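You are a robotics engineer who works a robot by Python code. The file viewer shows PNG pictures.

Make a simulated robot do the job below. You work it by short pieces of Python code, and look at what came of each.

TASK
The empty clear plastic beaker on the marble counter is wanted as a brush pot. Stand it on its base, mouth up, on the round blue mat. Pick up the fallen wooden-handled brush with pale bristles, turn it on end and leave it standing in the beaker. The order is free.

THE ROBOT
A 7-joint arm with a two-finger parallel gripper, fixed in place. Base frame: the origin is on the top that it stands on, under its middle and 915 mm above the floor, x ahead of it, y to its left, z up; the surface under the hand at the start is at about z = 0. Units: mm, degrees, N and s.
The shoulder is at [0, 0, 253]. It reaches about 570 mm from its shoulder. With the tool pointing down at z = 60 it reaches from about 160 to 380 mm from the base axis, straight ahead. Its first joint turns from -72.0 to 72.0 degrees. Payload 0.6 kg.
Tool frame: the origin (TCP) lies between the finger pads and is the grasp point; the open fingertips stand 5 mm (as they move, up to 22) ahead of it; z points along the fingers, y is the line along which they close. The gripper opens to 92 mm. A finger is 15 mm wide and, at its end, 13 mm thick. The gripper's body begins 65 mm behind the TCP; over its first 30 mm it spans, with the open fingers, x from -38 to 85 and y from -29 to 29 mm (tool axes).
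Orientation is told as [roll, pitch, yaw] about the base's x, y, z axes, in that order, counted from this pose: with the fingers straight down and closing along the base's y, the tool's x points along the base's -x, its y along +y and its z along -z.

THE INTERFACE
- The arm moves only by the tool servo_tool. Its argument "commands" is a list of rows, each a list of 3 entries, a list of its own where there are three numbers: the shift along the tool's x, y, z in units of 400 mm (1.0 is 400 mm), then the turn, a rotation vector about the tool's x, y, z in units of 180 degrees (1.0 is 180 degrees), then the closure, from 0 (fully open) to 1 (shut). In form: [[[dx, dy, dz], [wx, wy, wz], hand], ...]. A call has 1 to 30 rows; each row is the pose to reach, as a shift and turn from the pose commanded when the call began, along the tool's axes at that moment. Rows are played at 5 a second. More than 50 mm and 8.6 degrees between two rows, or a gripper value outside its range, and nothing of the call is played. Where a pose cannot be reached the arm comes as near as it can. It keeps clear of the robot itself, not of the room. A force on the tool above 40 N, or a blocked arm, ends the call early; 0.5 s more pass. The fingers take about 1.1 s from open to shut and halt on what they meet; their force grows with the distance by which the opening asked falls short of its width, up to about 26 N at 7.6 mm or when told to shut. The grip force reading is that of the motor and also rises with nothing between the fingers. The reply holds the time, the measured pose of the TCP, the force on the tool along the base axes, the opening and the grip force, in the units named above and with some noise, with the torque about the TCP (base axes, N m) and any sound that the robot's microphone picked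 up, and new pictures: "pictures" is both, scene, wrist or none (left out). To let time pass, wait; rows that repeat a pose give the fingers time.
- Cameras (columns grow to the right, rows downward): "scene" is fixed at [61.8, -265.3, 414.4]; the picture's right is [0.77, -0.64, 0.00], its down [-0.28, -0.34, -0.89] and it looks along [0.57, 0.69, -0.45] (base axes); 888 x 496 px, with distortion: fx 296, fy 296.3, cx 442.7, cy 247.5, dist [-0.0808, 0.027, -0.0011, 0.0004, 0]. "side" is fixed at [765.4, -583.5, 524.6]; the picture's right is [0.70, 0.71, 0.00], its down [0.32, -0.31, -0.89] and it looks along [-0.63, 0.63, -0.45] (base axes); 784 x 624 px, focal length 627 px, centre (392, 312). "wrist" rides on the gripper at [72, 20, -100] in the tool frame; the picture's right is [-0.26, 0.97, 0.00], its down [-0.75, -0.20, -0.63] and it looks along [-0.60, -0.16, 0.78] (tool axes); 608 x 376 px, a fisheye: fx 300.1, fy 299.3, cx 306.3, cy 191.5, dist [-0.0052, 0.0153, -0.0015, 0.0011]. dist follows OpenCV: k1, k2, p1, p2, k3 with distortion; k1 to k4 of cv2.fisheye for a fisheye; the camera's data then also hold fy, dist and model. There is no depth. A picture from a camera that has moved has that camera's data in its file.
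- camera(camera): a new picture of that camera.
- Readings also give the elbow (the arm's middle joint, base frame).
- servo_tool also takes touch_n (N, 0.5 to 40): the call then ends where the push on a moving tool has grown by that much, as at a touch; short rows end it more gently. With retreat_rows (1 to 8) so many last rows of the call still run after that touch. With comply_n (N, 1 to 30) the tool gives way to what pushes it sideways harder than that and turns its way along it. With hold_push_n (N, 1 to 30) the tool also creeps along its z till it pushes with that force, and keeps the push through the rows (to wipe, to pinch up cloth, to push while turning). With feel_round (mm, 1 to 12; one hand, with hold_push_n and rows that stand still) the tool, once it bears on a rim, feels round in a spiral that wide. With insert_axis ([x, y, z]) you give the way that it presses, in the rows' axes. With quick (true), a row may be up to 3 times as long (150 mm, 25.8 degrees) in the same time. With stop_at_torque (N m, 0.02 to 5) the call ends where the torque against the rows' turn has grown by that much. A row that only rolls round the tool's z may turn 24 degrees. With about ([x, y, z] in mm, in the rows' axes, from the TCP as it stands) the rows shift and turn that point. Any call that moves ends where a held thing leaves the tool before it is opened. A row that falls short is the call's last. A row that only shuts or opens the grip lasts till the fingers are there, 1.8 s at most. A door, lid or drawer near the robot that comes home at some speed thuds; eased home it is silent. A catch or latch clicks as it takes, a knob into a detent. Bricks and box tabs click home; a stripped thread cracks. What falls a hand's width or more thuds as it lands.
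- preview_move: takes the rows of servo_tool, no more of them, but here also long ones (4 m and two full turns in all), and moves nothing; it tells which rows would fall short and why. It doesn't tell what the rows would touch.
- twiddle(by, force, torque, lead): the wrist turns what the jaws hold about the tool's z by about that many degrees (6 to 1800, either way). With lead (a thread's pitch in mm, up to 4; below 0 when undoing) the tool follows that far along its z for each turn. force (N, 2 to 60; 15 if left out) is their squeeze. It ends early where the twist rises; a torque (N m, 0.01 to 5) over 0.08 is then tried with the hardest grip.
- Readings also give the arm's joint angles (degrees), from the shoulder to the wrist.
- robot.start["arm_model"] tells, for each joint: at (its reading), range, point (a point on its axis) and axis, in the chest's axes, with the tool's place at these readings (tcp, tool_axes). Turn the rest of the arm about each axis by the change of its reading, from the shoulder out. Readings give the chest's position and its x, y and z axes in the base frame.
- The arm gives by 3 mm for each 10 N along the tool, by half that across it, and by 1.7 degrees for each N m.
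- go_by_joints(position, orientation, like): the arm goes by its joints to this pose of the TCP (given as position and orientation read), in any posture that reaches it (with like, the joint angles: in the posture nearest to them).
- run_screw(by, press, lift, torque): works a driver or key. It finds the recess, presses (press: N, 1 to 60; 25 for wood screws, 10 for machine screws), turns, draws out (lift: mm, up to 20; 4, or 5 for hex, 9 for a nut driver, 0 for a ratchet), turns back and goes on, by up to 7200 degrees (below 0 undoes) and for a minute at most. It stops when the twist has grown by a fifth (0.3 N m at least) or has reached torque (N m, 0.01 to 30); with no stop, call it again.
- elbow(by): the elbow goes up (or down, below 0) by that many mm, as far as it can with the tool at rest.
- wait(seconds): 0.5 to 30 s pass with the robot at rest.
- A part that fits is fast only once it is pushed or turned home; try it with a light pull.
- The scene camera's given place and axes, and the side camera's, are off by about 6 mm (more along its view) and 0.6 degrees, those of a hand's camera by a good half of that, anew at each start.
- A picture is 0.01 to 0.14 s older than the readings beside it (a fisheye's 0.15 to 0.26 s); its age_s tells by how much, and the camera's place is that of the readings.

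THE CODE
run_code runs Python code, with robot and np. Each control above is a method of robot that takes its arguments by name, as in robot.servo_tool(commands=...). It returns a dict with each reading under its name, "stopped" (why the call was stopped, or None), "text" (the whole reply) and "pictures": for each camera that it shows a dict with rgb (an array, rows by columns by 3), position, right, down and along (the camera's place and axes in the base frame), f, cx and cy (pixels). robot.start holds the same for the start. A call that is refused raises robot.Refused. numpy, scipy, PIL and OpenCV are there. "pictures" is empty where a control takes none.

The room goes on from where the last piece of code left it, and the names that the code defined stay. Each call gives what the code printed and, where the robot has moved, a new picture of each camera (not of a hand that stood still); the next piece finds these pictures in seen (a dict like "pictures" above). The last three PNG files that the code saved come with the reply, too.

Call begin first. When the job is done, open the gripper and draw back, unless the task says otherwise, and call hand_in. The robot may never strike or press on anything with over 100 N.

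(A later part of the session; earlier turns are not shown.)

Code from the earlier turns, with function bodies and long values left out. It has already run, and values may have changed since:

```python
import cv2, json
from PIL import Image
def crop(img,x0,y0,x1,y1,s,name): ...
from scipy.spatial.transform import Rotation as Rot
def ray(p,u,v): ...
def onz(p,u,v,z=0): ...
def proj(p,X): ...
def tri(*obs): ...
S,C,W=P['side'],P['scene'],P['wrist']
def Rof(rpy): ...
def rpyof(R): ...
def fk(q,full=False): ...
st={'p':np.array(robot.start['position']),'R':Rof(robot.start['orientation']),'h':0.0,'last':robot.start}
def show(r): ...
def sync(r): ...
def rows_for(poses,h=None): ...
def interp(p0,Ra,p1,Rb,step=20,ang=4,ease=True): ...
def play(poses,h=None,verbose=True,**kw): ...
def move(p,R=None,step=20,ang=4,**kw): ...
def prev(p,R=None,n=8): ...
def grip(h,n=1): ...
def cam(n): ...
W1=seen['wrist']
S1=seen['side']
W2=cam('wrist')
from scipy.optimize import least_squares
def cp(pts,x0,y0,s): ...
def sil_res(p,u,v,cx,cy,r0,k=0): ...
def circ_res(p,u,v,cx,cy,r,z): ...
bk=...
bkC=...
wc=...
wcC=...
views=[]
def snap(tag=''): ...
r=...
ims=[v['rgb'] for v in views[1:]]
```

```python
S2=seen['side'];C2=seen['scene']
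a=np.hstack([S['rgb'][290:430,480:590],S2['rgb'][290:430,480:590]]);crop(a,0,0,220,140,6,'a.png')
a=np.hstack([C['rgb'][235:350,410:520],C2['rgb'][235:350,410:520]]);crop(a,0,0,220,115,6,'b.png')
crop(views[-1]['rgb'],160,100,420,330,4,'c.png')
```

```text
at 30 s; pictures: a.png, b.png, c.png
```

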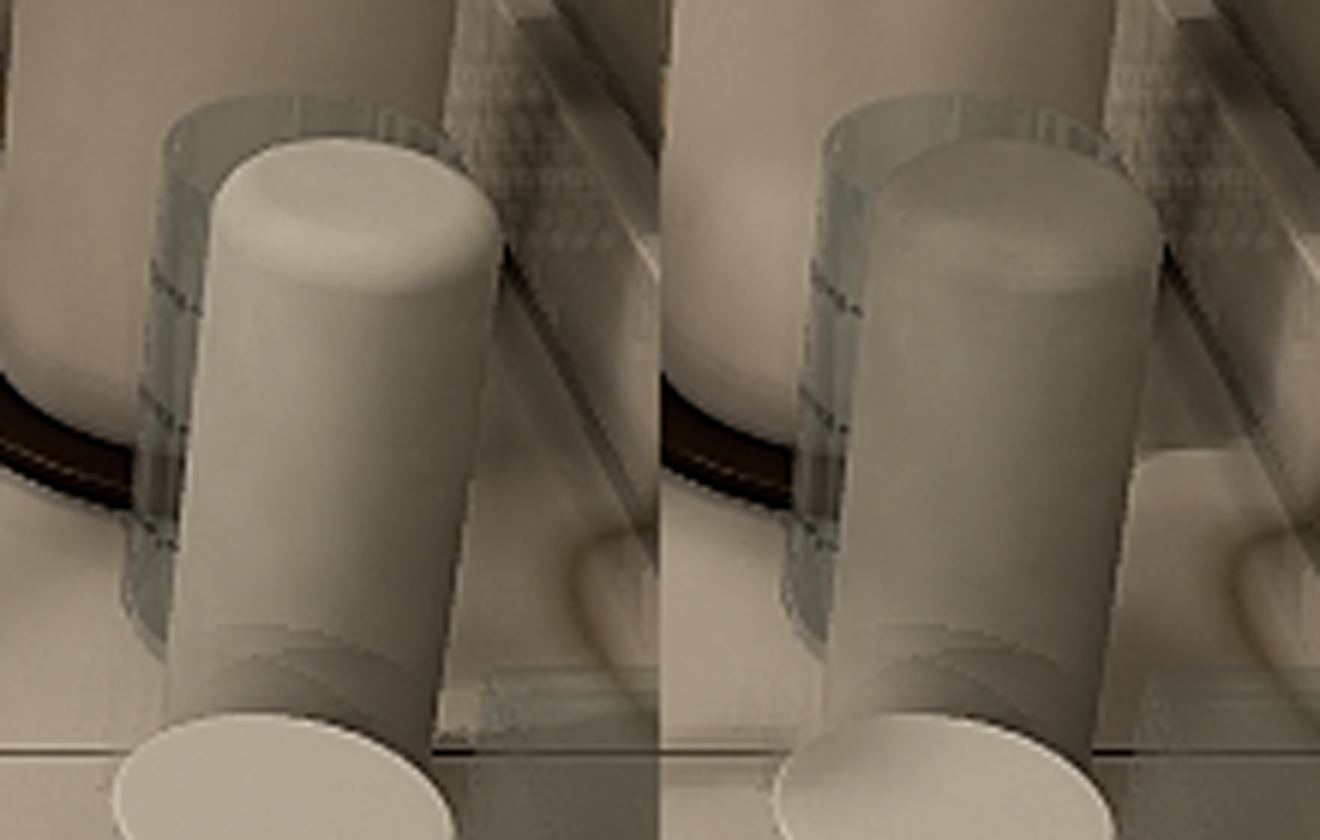

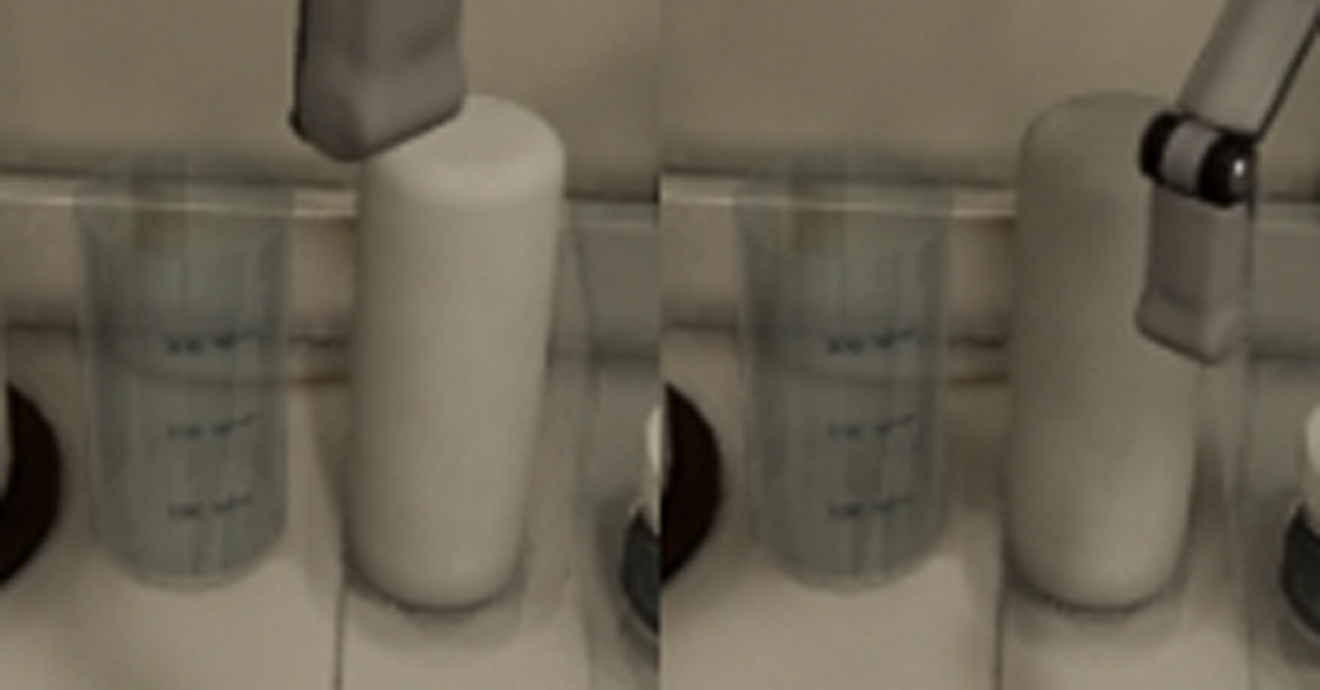

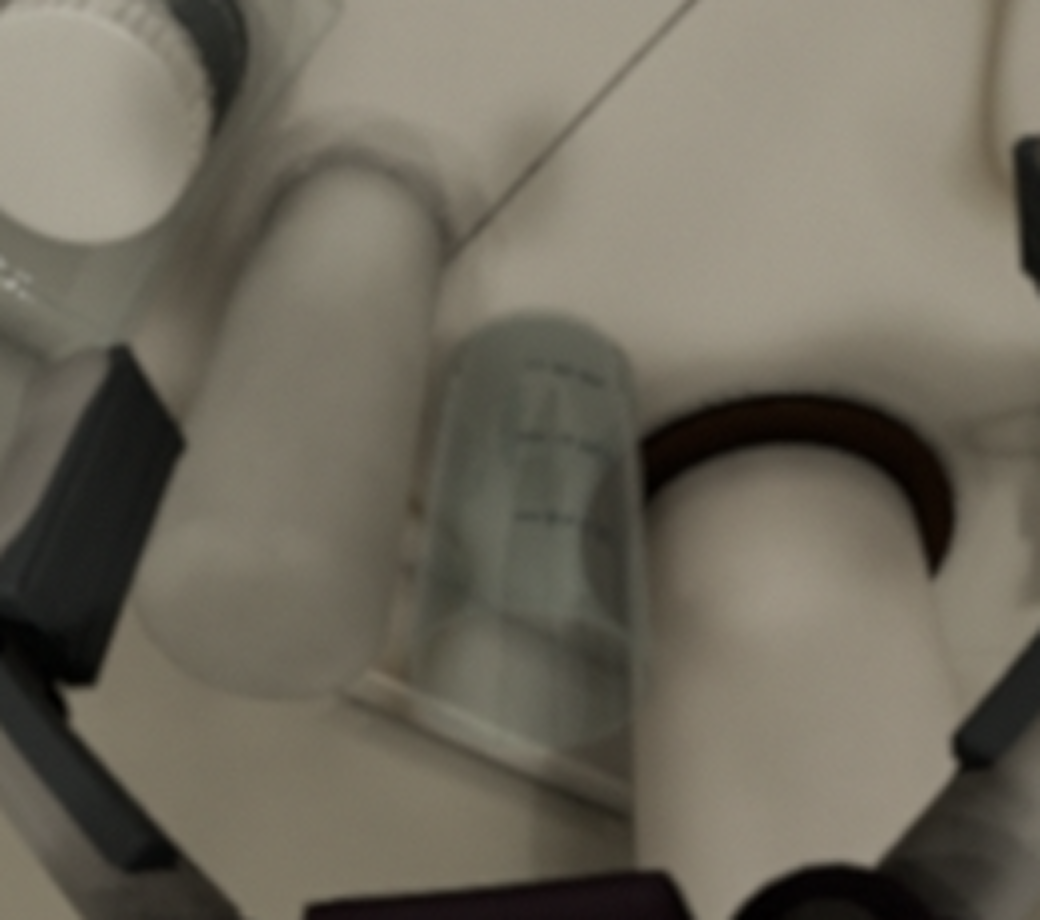

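```python
from scipy import ndimage as ndi
allv=[W,W1]+views+[S,C]
def refine_circle(p,c,r,z,n=48,rng=7,kind='mat',guess=None):
    a=np.linspace(0,2*np.pi,n,endpoint=False)
    img=p['rgb'].astype(float)
    f=(img[...,2]-img[...,0])
    out=[]
    m=(f>8)
    lab,nl=ndi.label(m); uv=proj(p,[c[0],c[1],z])[0]
    H,Wd=m.shape
    if not(0<uv[0]<Wd-1 and 0<uv[1]<H-1): return []
    l=lab[int(uv[1]),int(uv[0])]
    if l==0: return []
    cy,cx=ndi.center_of_mass(lab==l)
    g=img[...,0]
    for t in a:
        d=np.array([np.cos(t),np.sin(t)]); s=np.arange(0,90,0.25)
        xs,ys=cx+d[0]*s,cy+d[1]*s
        v=ndi.map_coordinates(g,[ys,xs],order=1,mode='nearest')
        inn=ndi.map_coordinates((lab==l).astype(float),[ys,xs],order=1,mode='constant')
        k=np.argmax(inn<0.5)
        if k<20 or k+30>=len(s): continue
        if not(3<xs[k+24]<Wd-3 and 3<ys[k+24]<H-3): continue
        lo=v[k-16]; hi=v[k+22]
        if hi-lo<50: continue
        j=k-16+np.argmax(v[k-16:k+23]>(lo+hi)/2)
        out.append((xs[j],ys[j]))
    return out
matobs=[refine_circle(p,(386,-206),60,2) for p in allv]
print([len(m) for m in matobs])
def seam_pts(p):
    A=np.array([184,-142.5,0]);B=np.array([358,34,0]); out=[]
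    g=p['rgb'].astype(float).mean(2);H,Wd=g.shape
    for k in np.linspace(0.05,0.95,16):
        X=A+(B-A)*k; uv=proj(p,X)[0]; uv2=proj(p,X+(B-A)*0.01)[0]
        if (X-p['position'])@p['along']<20: continue
        t=uv2-uv;t/=np.linalg.norm(t);n=np.array([-t[1],t[0]])
        if not(12<uv[0]<Wd-12 and 12<uv[1]<H-12): continue
        s=np.arange(-12,12.01,0.25)
        v=np.mean([ndi.map_coordinates(g,[uv[1]+n[1]*s+t[1]*e,uv[0]+n[0]*s+t[0]*e],order=1) for e in(-1,0,1)],0)
        d=np.array([min(v[i-12],v[i+12])-v[i] for i in range(12,len(s)-12)])
        i=np.argmax(d)+12
        if d.max()>14 and min(v[i-12],v[i+12])>100: out.append(tuple(uv+n*s[i]))
    return out
seamobs=[seam_pts(p) for p in allv]; print([len(m) for m in seamobs])
def lid_pts(p,c,r=31):
    g=p['rgb'].astype(float).mean(2)
    return proj(p,c)[0]
tiles=[]
for p,m,s in zip(allv,matobs,seamobs):
    im=p['rgb'].copy()
    for u,v in m+s: cv2.circle(im,(int(round(u)),int(round(v))),1,(255,0,0),-1)
    tiles.append(cv2.resize(im,(608,376)))
tiles.append(tiles[0]*0)
Image.fromarray(np.vstack([np.hstack(tiles[i:i+3]) for i in range(0,12,3)])).save('a.png')
```

```text
[48, 48, 48, 42, 48, 48, 48, 48, 0, 48, 48]
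[16, 13, 11, 16, 10, 10, 16, 12, 16, 16, 16]
at 30 s; pictures: a.png
```

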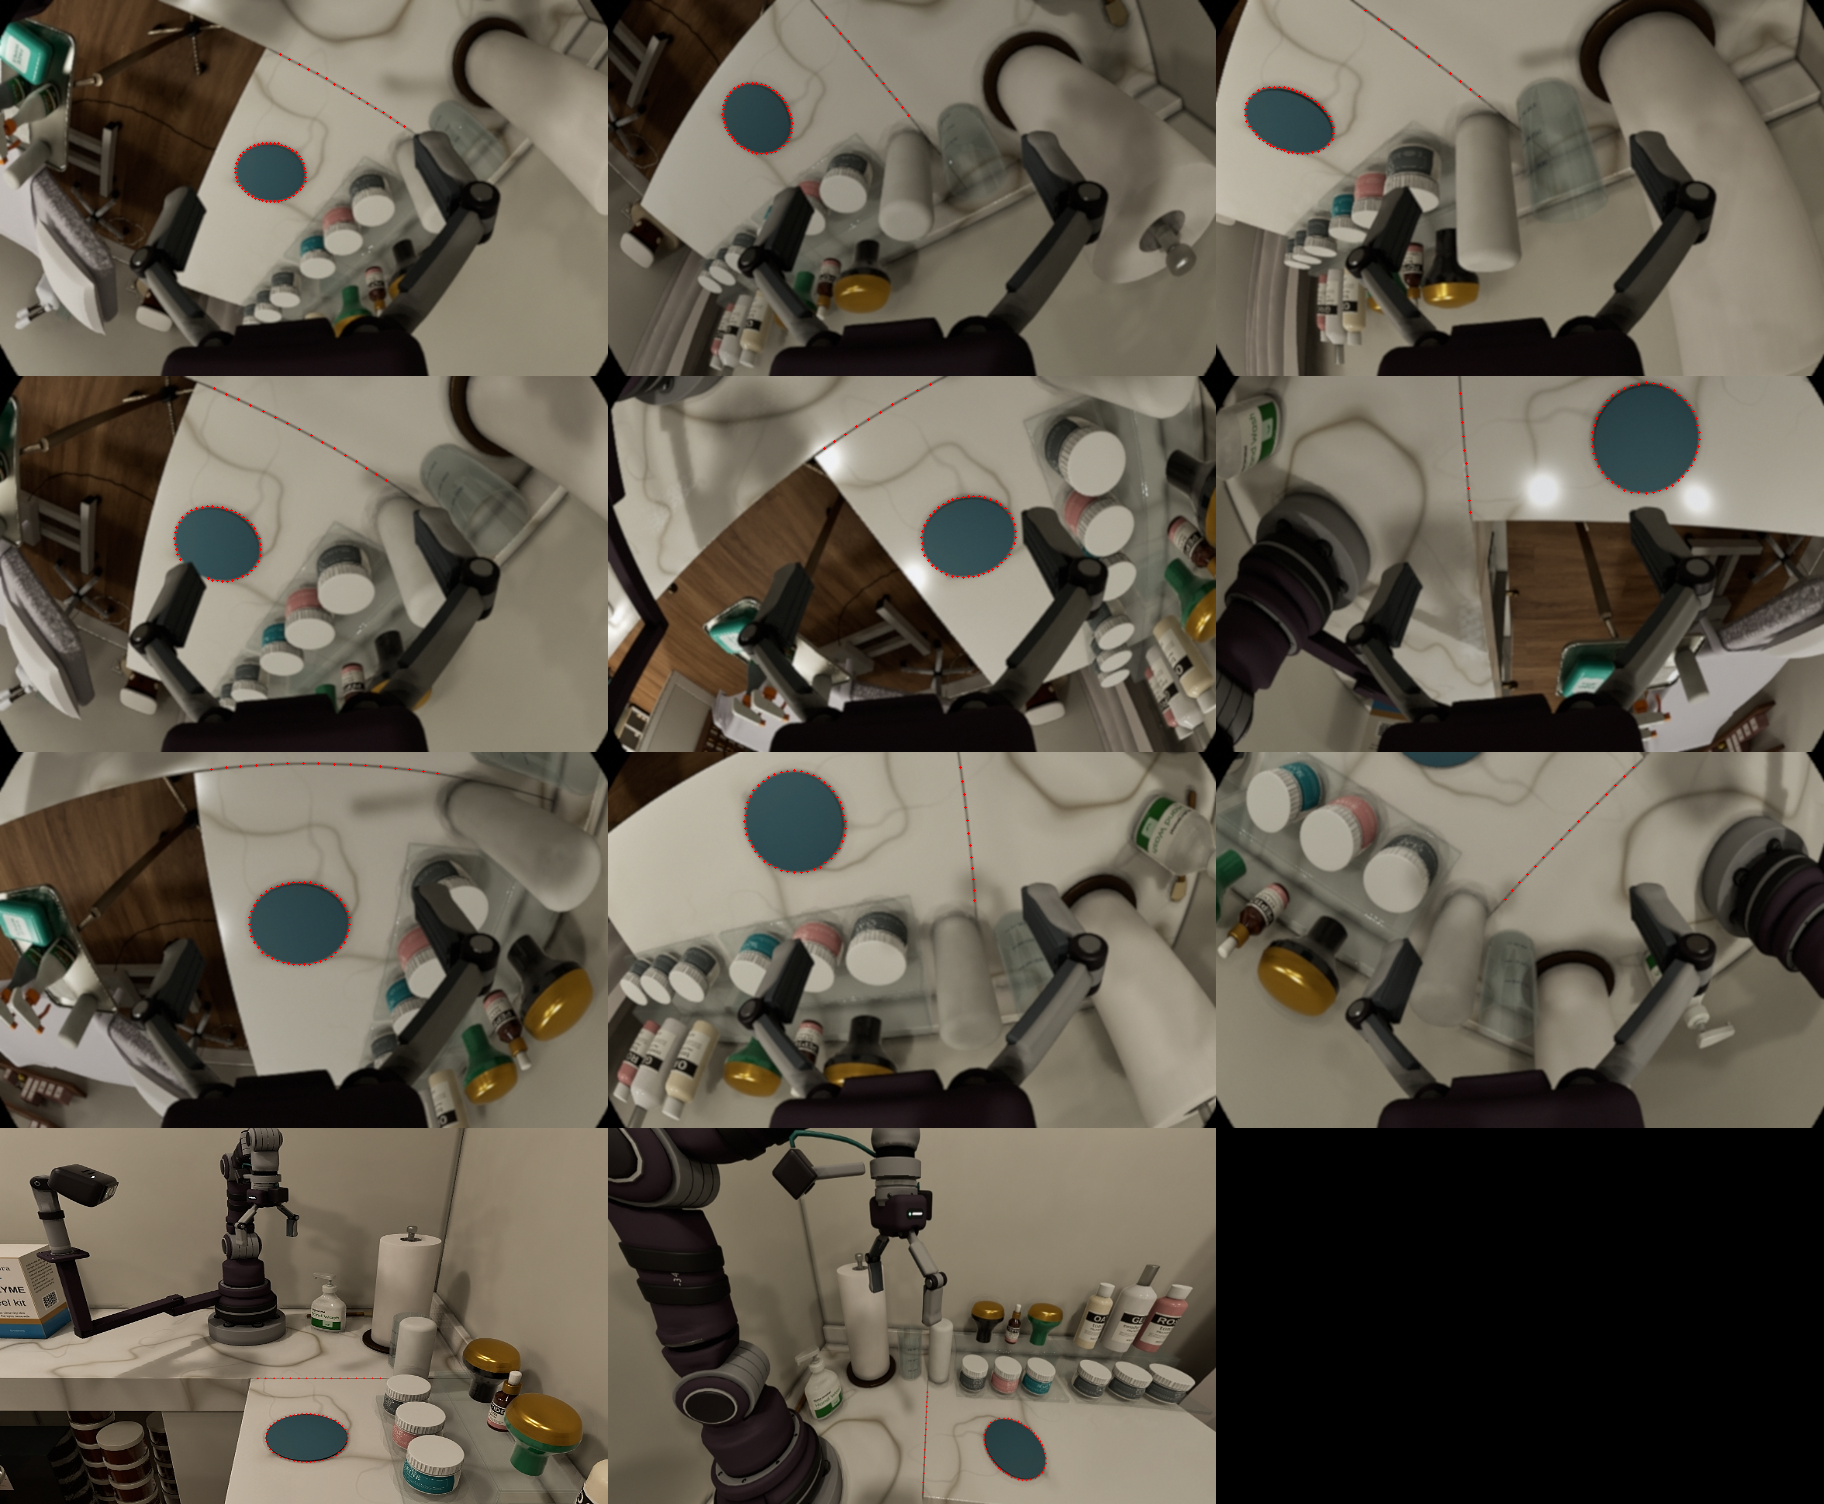

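```python
V6=views[-1]
def corr(p,x,extra=None):
    q=dict(p); A=np.stack([p['right'],p['down'],p['along']],1)
    U,_,Vt=np.linalg.svd(A);A=U@Vt
    if extra is not None: x=x+extra
    q['position']=np.array(p['position'])+A@x[:3]
    B=A@Rot.from_rotvec(np.radians(x[3:6])).as_matrix()
    q['right'],q['down'],q['along']=B.T
    return q
def lray(p,u,v):
    o,d=ray(p,u,v); A=np.stack([p['right'],p['down'],p['along']],1); l=np.linalg.solve(A,d); return l/np.linalg.norm(l)
idx={id(p):i for i,p in enumerate(allv)}; idx[id(W2)]=2
bk6=[(V6,q) for q in cp([(440,390),(412,660),(636,380),(650,640)],160,100,4)]
wc6=[(V6,q) for q in cp([(250,240),(140,560),(440,270),(390,620)],160,100,4)]
bkC=[(C,q) for q in cp([(78,220),(94,520),(293,220),(285,520)],410,235,6)]+[(S,q) for q in cp([(163,170),(122,570)],480,290,6)]
wcC=[(C,q) for q in cp([(357,200),(346,540),(563,180),(524,540)],410,235,6)]+[(S,q) for q in cp([(210,220),(166,680),(501,240),(437,720)],480,290,6)]
pre=lambda obs:[(idx[id(p)],lray(p,*q)) for p,q in obs]
BK=pre(bk+bkC+bk6);WC=pre(wc+wcC+wc6)
MAT=[np.array([lray(p,*q) for q in m]).reshape(-1,3) for p,m in zip(allv,matobs)]
SEAM=[np.array([lray(p,*q) for q in m]).reshape(-1,3) for p,m in zip(allv,seamobs)]
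PTS={'knob':pre([(C,(367,169)),(S,(531.3,167)),(W1,(572.5,259))]),
     'corner':pre([(W,(266,47.5)),(views[2],(205,80)),(views[3],(256,143)),(views[4],(194,21)),(S,(323,416)),(C,(460,486))]),
     'lid1':pre([(W,(373,208.5)),(W1,(235,191.5)),(views[1],(346,215.5)),(S,(526,425)),(C,(535.5,310.5)),(V6,(178,131))])}
P0={'knob':[270,184,312],'corner':[184,-142,0],'lid1':[450,-50,80]}
nW=len(allv)-2
def unpack(x):
    cams=[corr(p,x[0:6],x[50+6*i:56+6*i]) for i,p in enumerate(allv[:nW])]+[corr(S,x[6:12]),corr(C,x[12:18])]
    return cams
def res(x):
    cams=unpack(x); out=[]
    As=[np.stack([c['right'],c['down'],c['along']],1) for c in cams]
    mx,my,mr,mz=x[18:22]; sa,sd=x[22:24]
    for c,A,m,s in zip(cams,As,MAT,SEAM):
        o=c['position']
        if len(m):
            d=m@A.T; X=o+d*((mz-o[2])/d[:,2])[:,None]; out+=list((np.hypot(X[:,0]-mx,X[:,1]-my)-mr)/1.5)
        d=s@A.T; X=o+d*((0-o[2])/d[:,2])[:,None]; out+=list((-X[:,0]*np.sin(sa)+X[:,1]*np.cos(sa)-sd)/1.2)
    for obs,(cx,cy,r0,k) in ((BK,x[24:28]),(WC,x[28:32])):
        for i,l in obs:
            o=cams[i]['position'];d=As[i]@l
            dh=d[:2]/np.linalg.norm(d[:2]); c=np.array([cx,cy])-o[:2]
            t=c@dh/np.linalg.norm(d[:2]); z=o[2]+d[2]*t
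            out.append((abs(dh[0]*c[1]-dh[1]*c[0])-(r0+k*z))/0.8)
    for j,(nm,obs) in enumerate(PTS.items()):
        X=x[32+3*j:35+3*j]
        for i,l in obs:
            d=As[i]@l;Y=X-cams[i]['position'];out+=list((Y-d*(Y@d))/1.5)
    out.append(x[37]/0.5)
    out+=list(x[0:3]/3)+list(x[3:6]/0.35)+list(x[6:9]/6)+list(x[9:12]/0.6)+list(x[12:15]/6)+list(x[15:18]/0.6)
    out+=list(x[41:50])
    e=x[50:].reshape(-1,6); out+=list((e[:,:3]/0.4).ravel())+list((e[:,3:]/0.1).ravel())
    out.append((mz-2)/1)
    return np.array(out)
x0=np.zeros(50+6*nW); x0[18:32]=[386,-206,60,2,np.pi/4,-230,352,103,34,0,400,33,30,0]; x0[32:41]=np.ravel(list(P0.values()))
sol=least_squares(res,x0,loss='soft_l1',x_scale='jac'); x=sol.x
np.set_printoptions(precision=2)
print('rms',np.sqrt(np.mean(sol.fun**2)),np.abs(sol.fun).max())
print('wrist',x[:6],'side',x[6:12],'scene',x[12:18]);print('mat',x[18:22],'seam',np.degrees(x[22]),x[23]);print('beaker',x[24:28],x[27],'cyl',x[28:32]);print(x[32:41]);print(x[50:].reshape(-1,6))
XW,XS,XC=x[:6].copy(),x[6:12].copy(),x[12:18].copy()
def cal(p):
    return corr(p,XW if p.get('model')=='fisheye' else XC if p.get('model')=='radial' else XS)
cams=unpack(x)
print('rim far W1',[ (z,np.round(np.hypot(*(onz(cams[1],*cp([(590,700)],250,60,5)[0],z)[:2]-x[24:26])),1)) for z in (120,125,130,135,140,145)])
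print('rim far S',[ (z,np.round(np.hypot(*(onz(cams[-2],*cp([(310,92)],480,290,6)[0],z)[:2]-x[24:26])),1)) for z in (120,125,130,135,140,145)])
```

```text
rms 0.43108248489786793 2.9557793022032364
wrist [ 0.97  1.95  6.69  0.09  0.46 -0.01] side [-2.85  1.99 -1.16  0.18  0.09 -0.01] scene [-1.46 -2.01 -1.19 -0.99 -0.83  0.22]
mat [ 384.68 -202.79   61.26    2.03] seam 45.13523347692705 -227.14719239428027
beaker [347.33 103.24  32.99  -0.  ] -0.00241068176800964 cyl [400.23  37.81  30.4   -0.01]
[ 267.21  192.54  309.46  180.92 -141.72   -0.16  446.05  -45.35   71.51]
[[ 0.1   0.18 -0.03 -0.17  0.06  0.01]
 [-0.05 -0.04 -0.36  0.07 -0.18  0.01]
 [-0.32  0.23  0.28  0.    0.   -0.  ]
 [ 0.06  0.19 -0.05 -0.11  0.02 -0.01]
 [-0.08  0.04  0.1  -0.01 -0.04 -0.01]
 [ 0.01 -0.18  0.45  0.01 -0.04 -0.04]
 [ 0.06 -0.24 -0.28  0.13  0.02  0.02]
 [ 0.26 -0.03 -0.04  0.01  0.09  0.03]
 [-0.04 -0.1   0.03  0.02  0.02 -0.01]]
rim far W1 [(120, np.float64(44.7)), (125, np.float64(40.3)), (130, np.float64(36.0)), (135, np.float64(31.6)), (140, np.float64(27.3)), (145, np.float64(23.0))]
rim far S [(120, np.float64(56.8)), (125, np.float64(46.1)), (130, np.float64(35.4)), (135, np.float64(24.7)), (140, np.float64(14.0)), (145, np.float64(3.4))]
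at 30 s; pictures: none, as the robot has not moved
```

```python
np.set_printoptions(precision=1)
Sc,Cc=cal(S),cal(C)
print('roll r',[sil_res(Sc,*q,267,192,0) for q in [(489,190),(569,190),(480,340)]],[sil_res(Cc,*q,267,192,0) for q in [(335,190),(404,190)]])
print('roll top',onz(Sc,529,184,280),onz(Cc,370,185,280),tri((Sc,529,184),(Cc,370,185)))
print('cyl top',tri((Cc,487,257),(Sc,539,321)))
U=np.array([1,1,0])/2**.5; Vv=np.array([-1,1,0])/2**.5
BK0=np.array([347.3,103.2,0])
prev([280,0,200],[0,0,120])
r=move([280,0,200],[0,0,120])
r=move(BK0-U*70+[0,0,160],[0,0,125])
prev(BK0+[0,0,155])
```

```text
roll r [np.float64(57.355116769331744), np.float64(56.84156352703201), np.float64(54.71643181981301)] [np.float64(54.74427877816092), np.float64(58.630395397700255)]
roll top [256.7 207.5 280. ] [273.7 200.7 280. ] (array([268.2, 189.2, 284.5]), [1.1, 1.1])
cyl top (array([399.6,  37.5, 164.1]), [0.3, 0.3])
every row is in reach
t 32.5 pos [278.4, 1.0, 200.1] ori [-0.1, 0.1, 120.0] F [0.2, -0.1, -0.2] T [0.05, -0.05, 0.04] open 91.8 grip 0.1 q [-19.6, 34.1, -48.3, 73.3, -74.0, 64.1, -71.0] elbow [117.8, 23.5, 401.5]  
    joints allow a turn about the tool's z of: [340.0, -100.0]
t 34.4 pos [297.7, 54.4, 160.7] ori [-0.2, 0.0, 124.8] F [0.0, 0.8, 0.2] T [0.0, 0.05, 0.04] open 91.8 grip 0.0 q [-27.7, 43.4, -46.2, 70.5, -67.3, 57.3, -70.5] elbow [135.4, 52.0, 380.8]  
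    joints allow a turn about the tool's z of: [340.0, -110.0]
every row is in reach
at 34 s; pictures: scene, wrist, side
```

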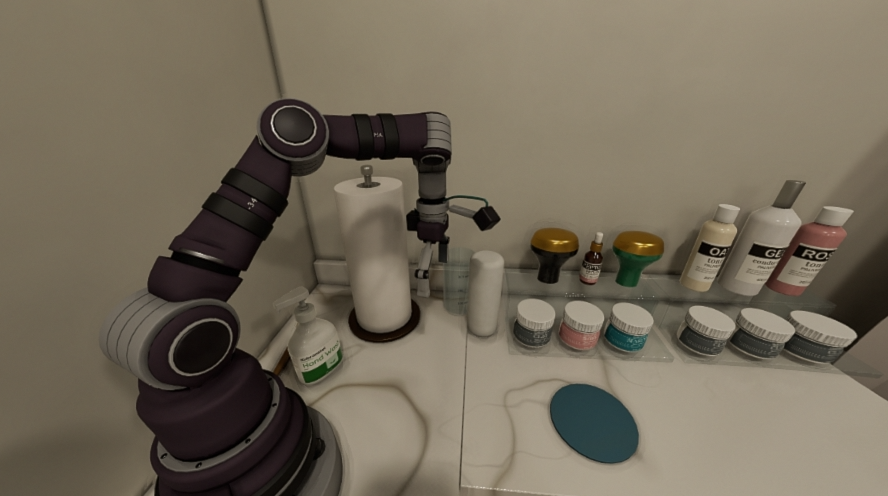

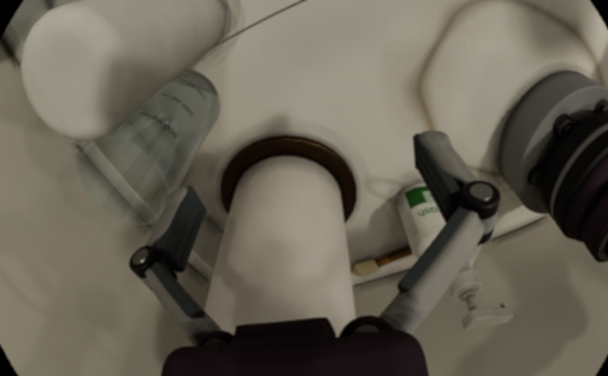

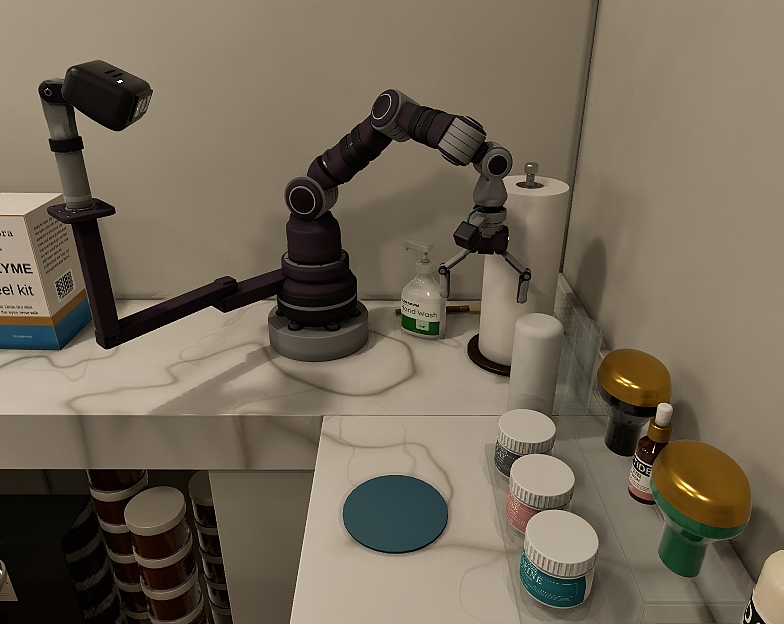

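```python
S3,C3,W3=seen['side'],seen['scene'],seen['wrist']
def ring(c,r,z,n=60):
    a=np.linspace(0,2*np.pi,n); return np.stack([c[0]+r*np.cos(a),c[1]+r*np.sin(a),np.full(n,z)],1)
def over(p,box,s,name,lines=(),pts=(),gain=1):
    x0,y0,x1,y1=box; im=cv2.resize(p['rgb'][y0:y1,x0:x1],None,fx=s,fy=s,interpolation=cv2.INTER_CUBIC)
    im=np.clip(im*float(gain),0,255).astype(np.uint8); q=cal(p)
    f=lambda X:((proj(q,X)-[x0,y0]+0.5)*s-0.5)
    for L in lines: cv2.polylines(im,[np.round(f(L)).astype(np.int32)],False,(255,0,0),1)
    for X in pts: cv2.circle(im,tuple(int(k) for k in np.round(f(X)[0])),3,(0,255,0),-1)
    Image.fromarray(im).save(name)
L=[ring(BK0,33,0),ring(BK0,33,131)]
over(S3,(430,220,640,440),5,'a.png',L,[st['p']],1.3)
over(C3,(390,190,530,350),6,'b.png',L,[st['p']],1.3)
over(W3,(0,0,300,300),4,'c.png',L,[st['p']],1.3)
```

```text
at 34 s; pictures: a.png, b.png, c.png
```

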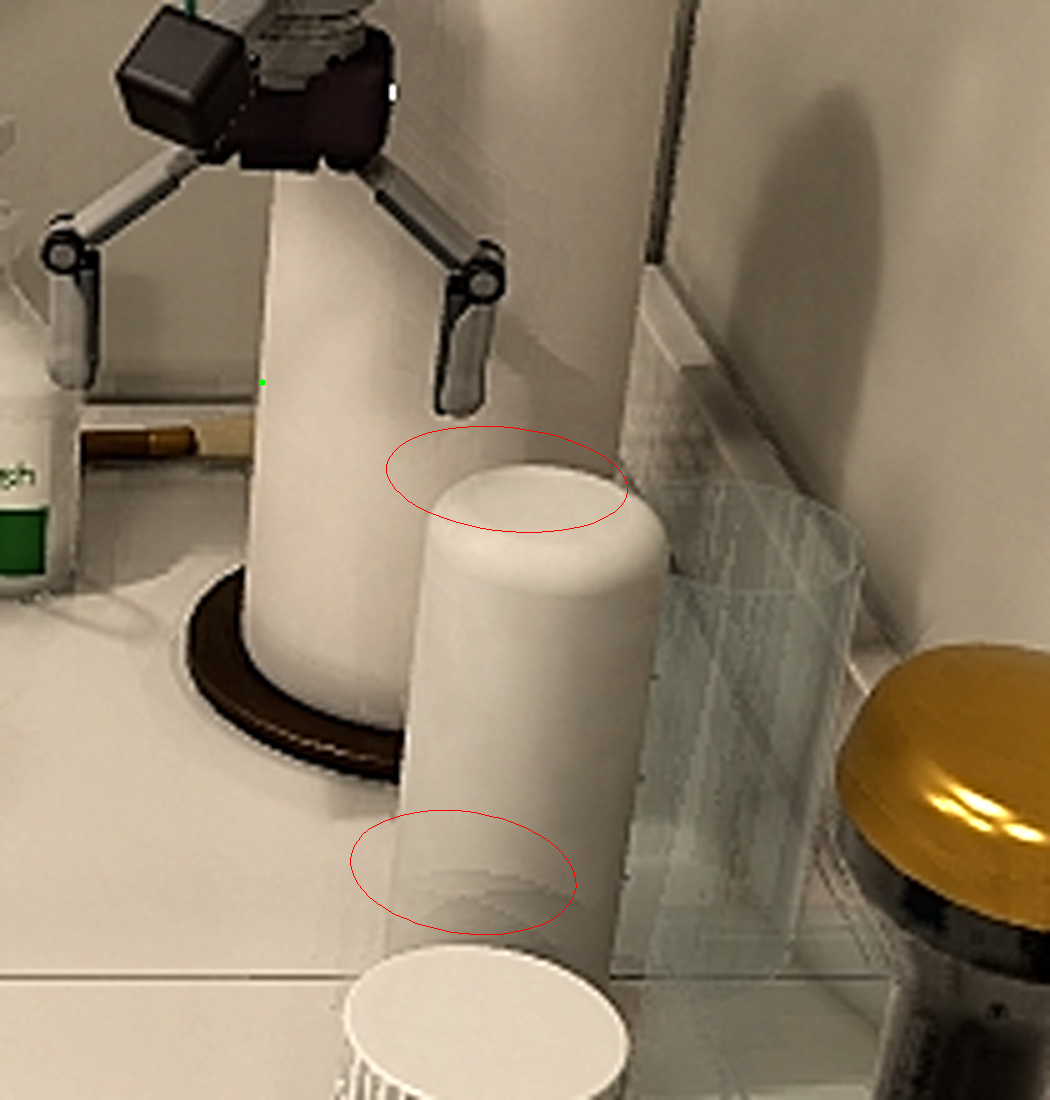

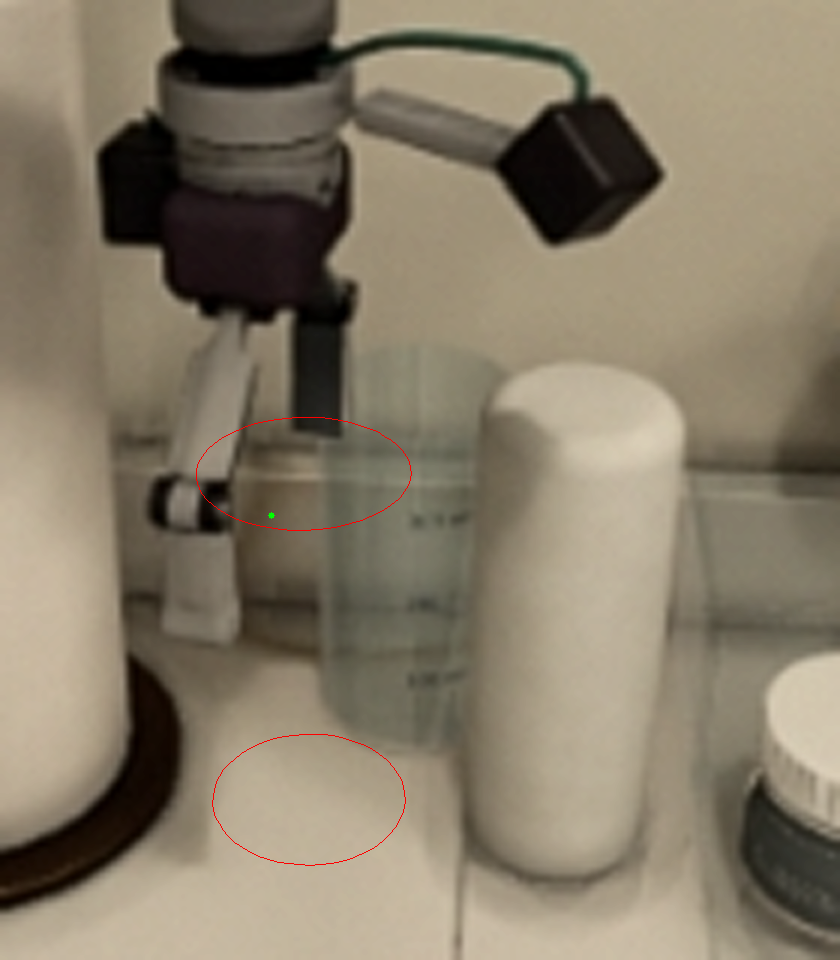

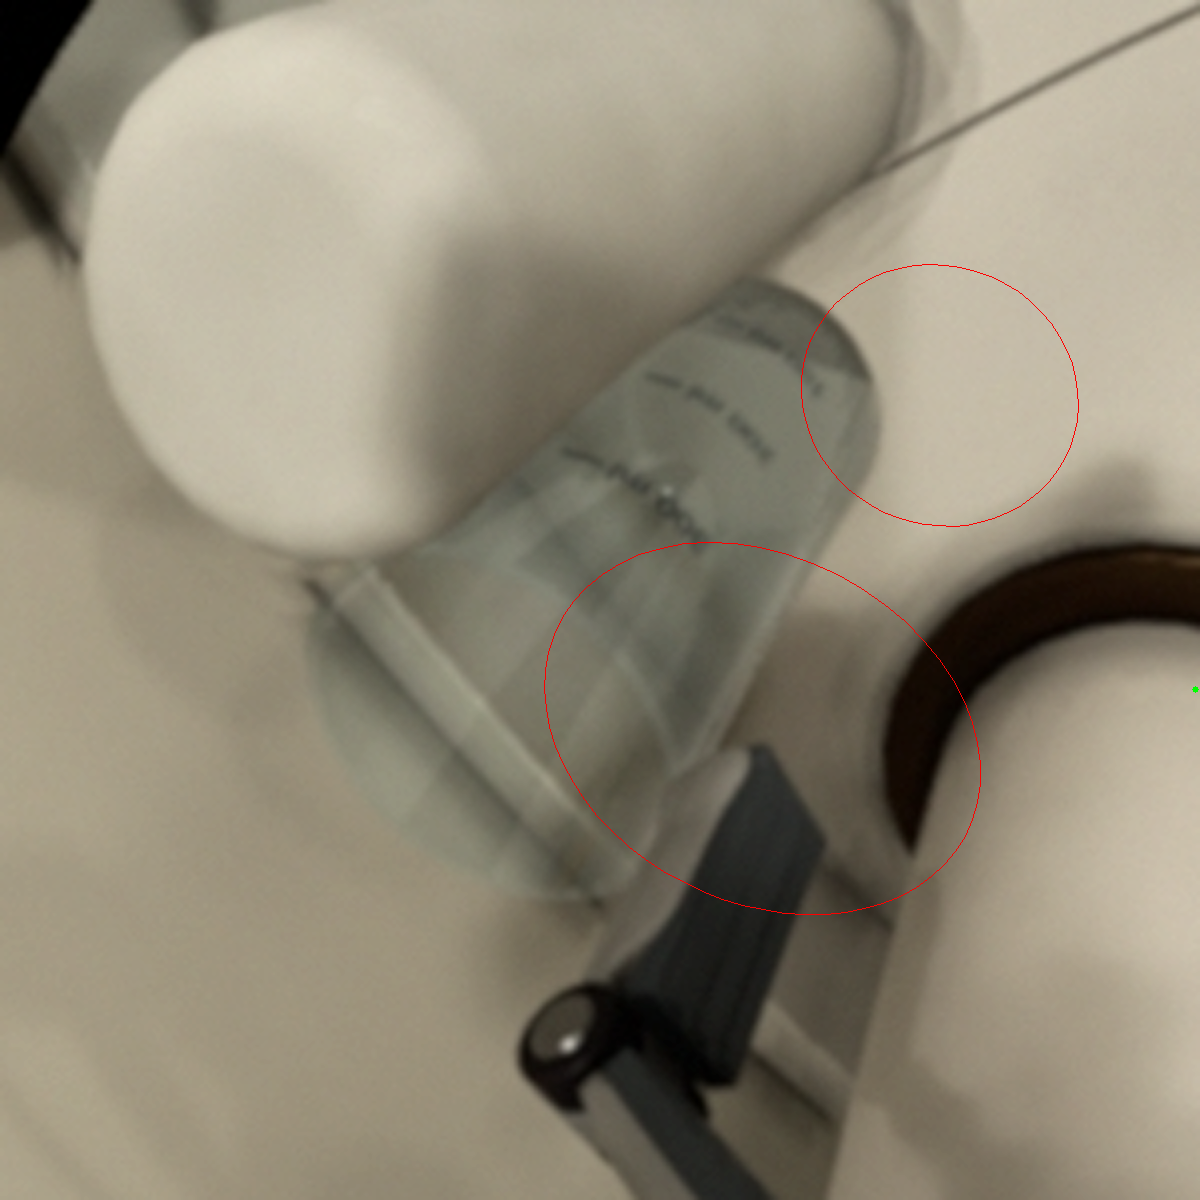

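```python
r=robot.wait(seconds=3); show(r)
S4,C4,W4=cam('side'),cam('scene'),cam('wrist')
for a,b in((S3,S4),(C3,C4),(W3,W4)):
    d=cv2.GaussianBlur(np.abs(a['rgb'].astype(float)-b['rgb']).mean(2),(0,0),2); print(d.max())
obs=[(W3,q) for q in cp([(850,510),(790,620),(715,750)],0,0,4)]+[(S3,q) for q in cp([(863,570),(835,720),(792,940)],430,220,5)]+[(C3,q) for q in cp([(325,520),(322,680)],390,190,6)]
def f(x):
    o=[sil_res(cal(p),*q,x[0],x[1],33) for p,q in obs]
    o+=[circ_res(cal(W3),*q,x[0],x[1],33,131) for q in cp([(308,660),(370,800),(480,885),(560,900)],0,0,4)]
    o+=[circ_res(cal(W3),*q,x[0],x[1],32,0) for q in cp([(760,280),(850,340),(880,420)],0,0,4)]
    o+=[circ_res(cal(C3),*cp([(415,345)],390,190,6)[0],x[0],x[1],33,131),circ_res(cal(S3),*cp([(730,482)],430,220,5)[0],x[0],x[1],33,131)]
    return o
s=least_squares(f,[410,110]);print(s.x,s.fun)
BK1=np.array([*s.x,0])
L=[ring(BK1,33,0),ring(BK1,33,131),ring([400.2,37.8],30,156),ring([400.2,37.8],30,4)]
over(S4,(430,220,640,440),4,'a.png',L,[st['p']],1.3)
over(W4,(0,0,300,300),3,'c.png',L,[st['p']],1.3)
d=np.abs(S['rgb'].astype(float)-S4['rgb']).mean(2); d2=np.abs(C['rgb'].astype(float)-C4['rgb']).mean(2)
Image.fromarray(np.clip(np.vstack([np.pad(d,((0,0),(0,104))),d2])*4,0,255).astype(np.uint8)).save('b.png')
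```

```text
t 37.5 pos [297.7, 54.4, 160.7] ori [-0.2, 0.0, 124.8] F [-0.3, 0.6, 0.1] T [0.0, -0.01, 0.02] open 91.8 grip 0.1 q [-27.8, 43.4, -46.3, 70.6, -67.3, 57.2, -70.5] elbow [135.4, 52.0, 380.8]  
    mean force: [-0.08, 0.09, -0.05]
22.83312535974001
24.37389196667136
52.09257556741968
[399.  119.4] [ 7.9  8.3  7.2 10.5  9.9  8.4 -9.4 -7.8  5.3  4.1  0.5  1.8  2.1  5.6
  8.3  2.6  3. ]
at 37 s; pictures: scene, wrist, side, a.png, c.png, b.png
```

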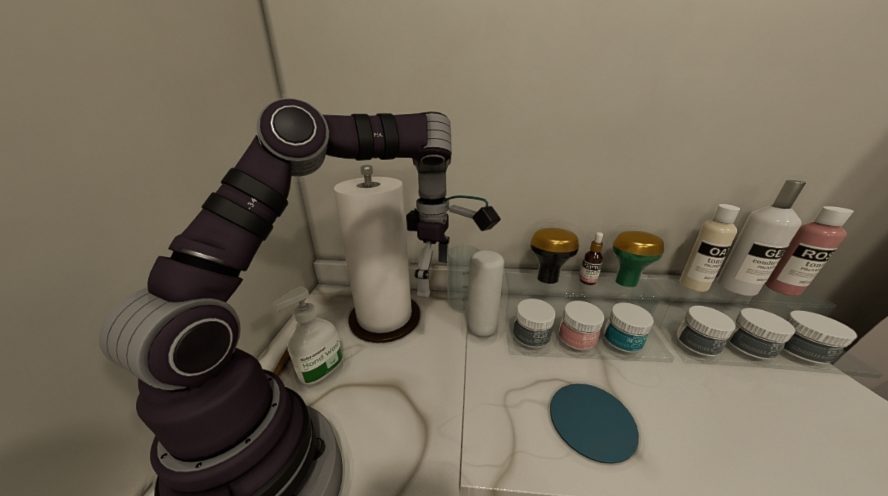

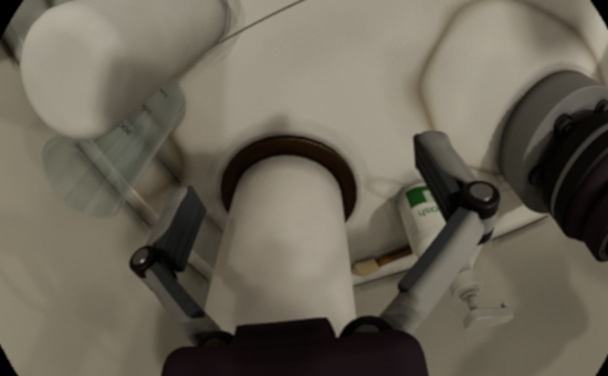

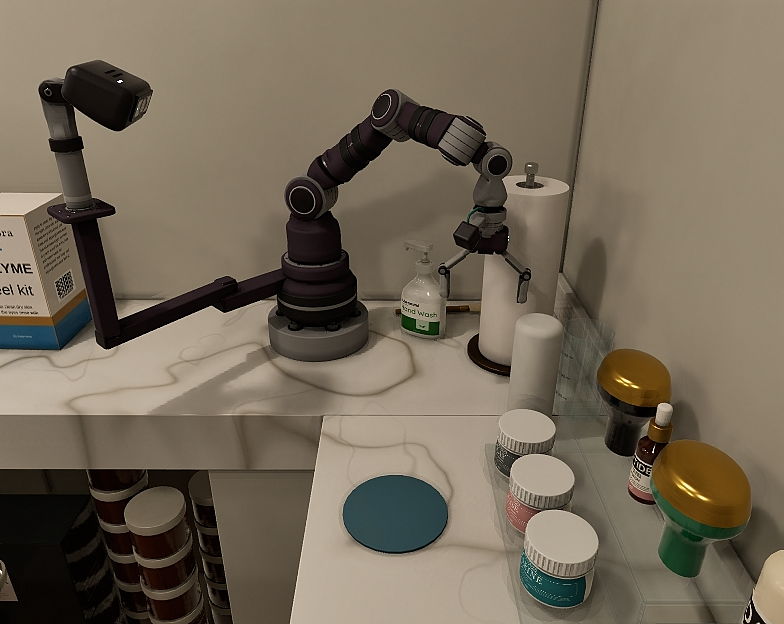

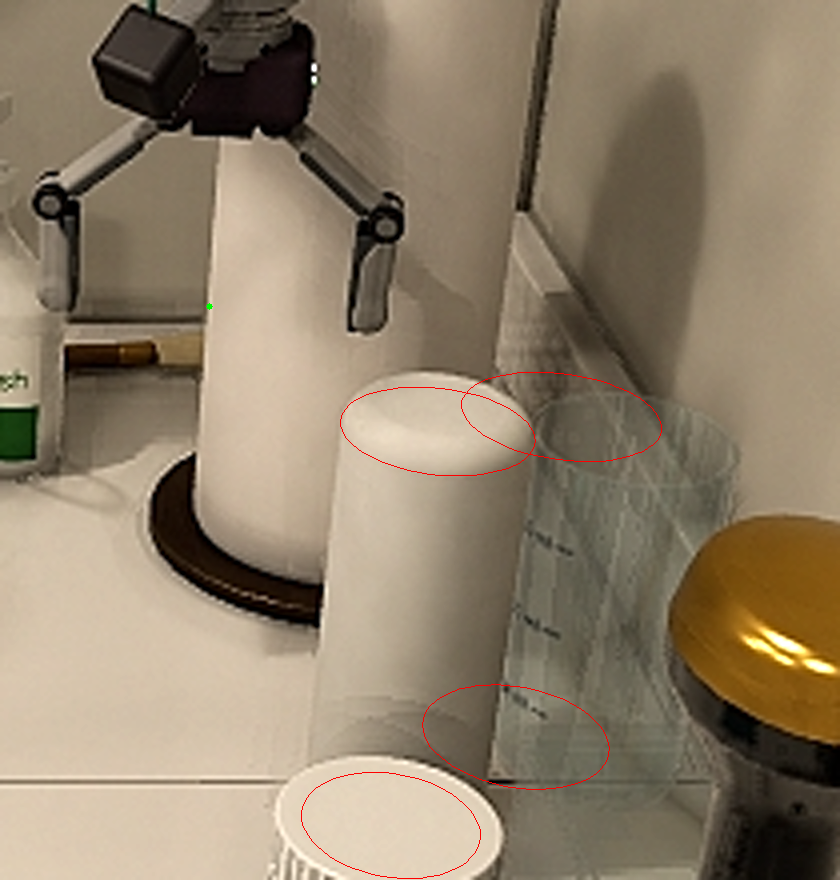

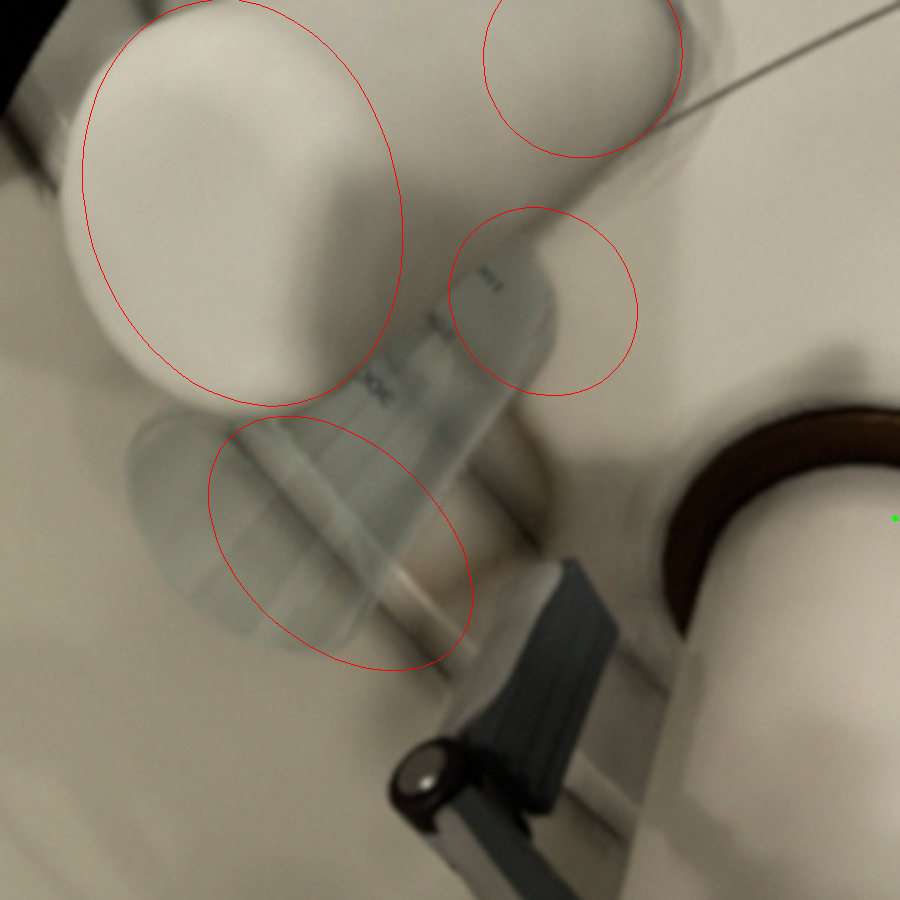

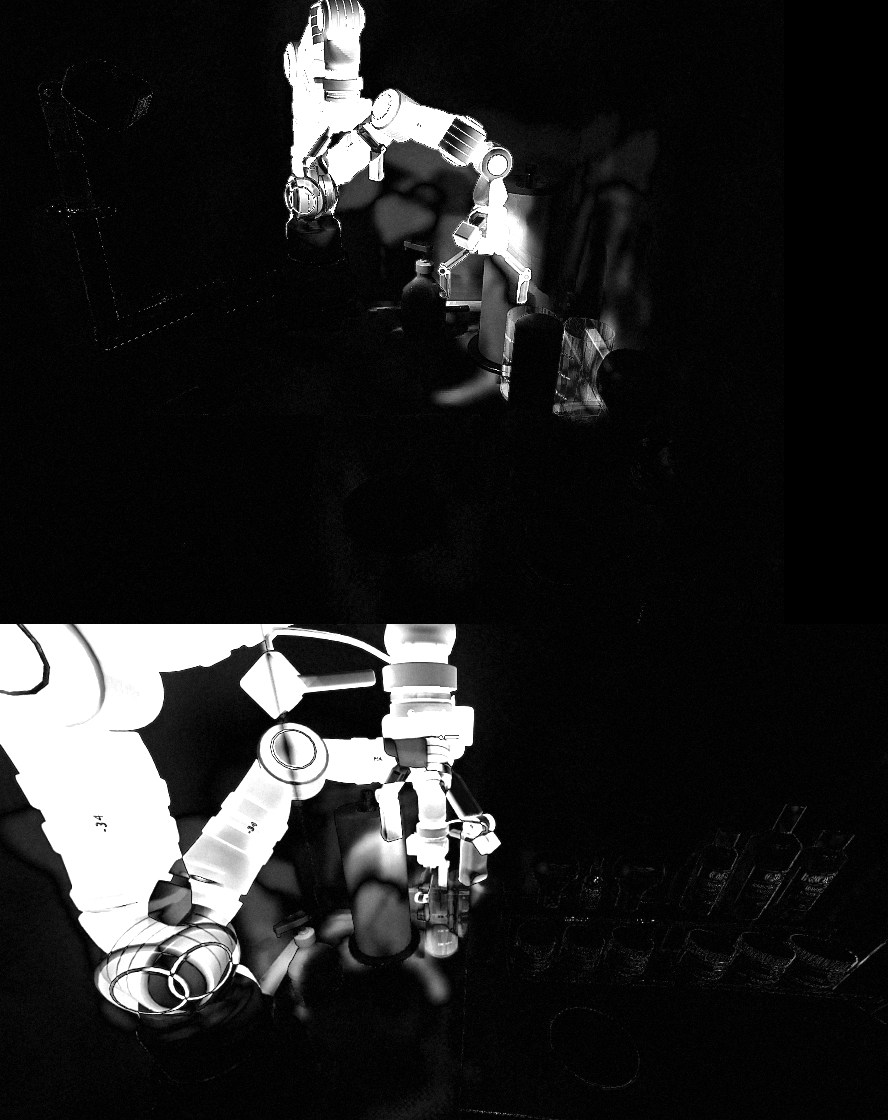

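```python
r=robot.wait(seconds=5); show(r)
S5,C5,W5=cam('side'),cam('scene'),cam('wrist')
for a,b in((S5,S4),(C5,C4),(W5,W4)):
    d=cv2.GaussianBlur(np.abs(a['rgb'].astype(float)-b['rgb']).mean(2),(0,0),2); print(d.max())
obs=[(W4,q) for q in cp([(540,365),(450,485),(350,635)],0,0,3)]+[(S4,q) for q in cp([(738,460),(535,430),(497,740)],430,220,4)]
def f(x):
    o=[sil_res(cal(p),*q,x[0],x[1],33) for p,q in obs]
    o+=[circ_res(cal(W4),*q,x[0],x[1],33,131) for q in cp([(127,470),(160,560),(230,630),(300,652)],0,0,3)]
    o+=[circ_res(cal(W4),*q,x[0],x[1],32,0) for q in cp([(540,255),(557,310)],0,0,3)]
    o+=[circ_res(cal(S4),*q,x[0],x[1],33,131) for q in cp([(630,392),(650,486)],430,220,4)]
    return o
s=least_squares(f,[430,120]);print(s.x,s.fun)
BK1=np.array([*s.x,0]); print(BK1@U,BK1@Vv,np.hypot(*s.x))
L=[ring(BK1,33,0),ring(BK1,33,131),ring([400.2,37.8],30,156),ring([400.2,37.8],30,4)]
over(S5,(430,220,640,440),4,'a.png',L,[st['p']],1.3)
over(W5,(0,0,300,300),3,'c.png',L,[st['p']],1.3)
over(C5,(390,190,560,350),5,'b.png',L,[st['p']],1.3)
```

```text
t 42.5 pos [297.7, 54.4, 160.7] ori [-0.2, 0.0, 124.8] F [-0.3, 0.1, -0.7] T [-0.04, 0.03, 0.01] open 91.8 grip 0.1 q [-27.8, 43.4, -46.3, 70.6, -67.3, 57.2, -70.5] elbow [135.4, 52.0, 380.8]  
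    mean force: [0.01, 0.03, 0.05]
2.5095799060004635
4.4953106243701875
9.17144297221657
[424.9 124.4] [ 0.3  0.3  0.3 -0.1 -0.3 -1.9  0.2  1.3  0.5  0.3  0.1  0.4  0.1  1.2]
388.39657372433857 -212.49297091195677 442.72470133006505
at 42 s; pictures: scene, wrist, side, a.png, c.png, b.png
```

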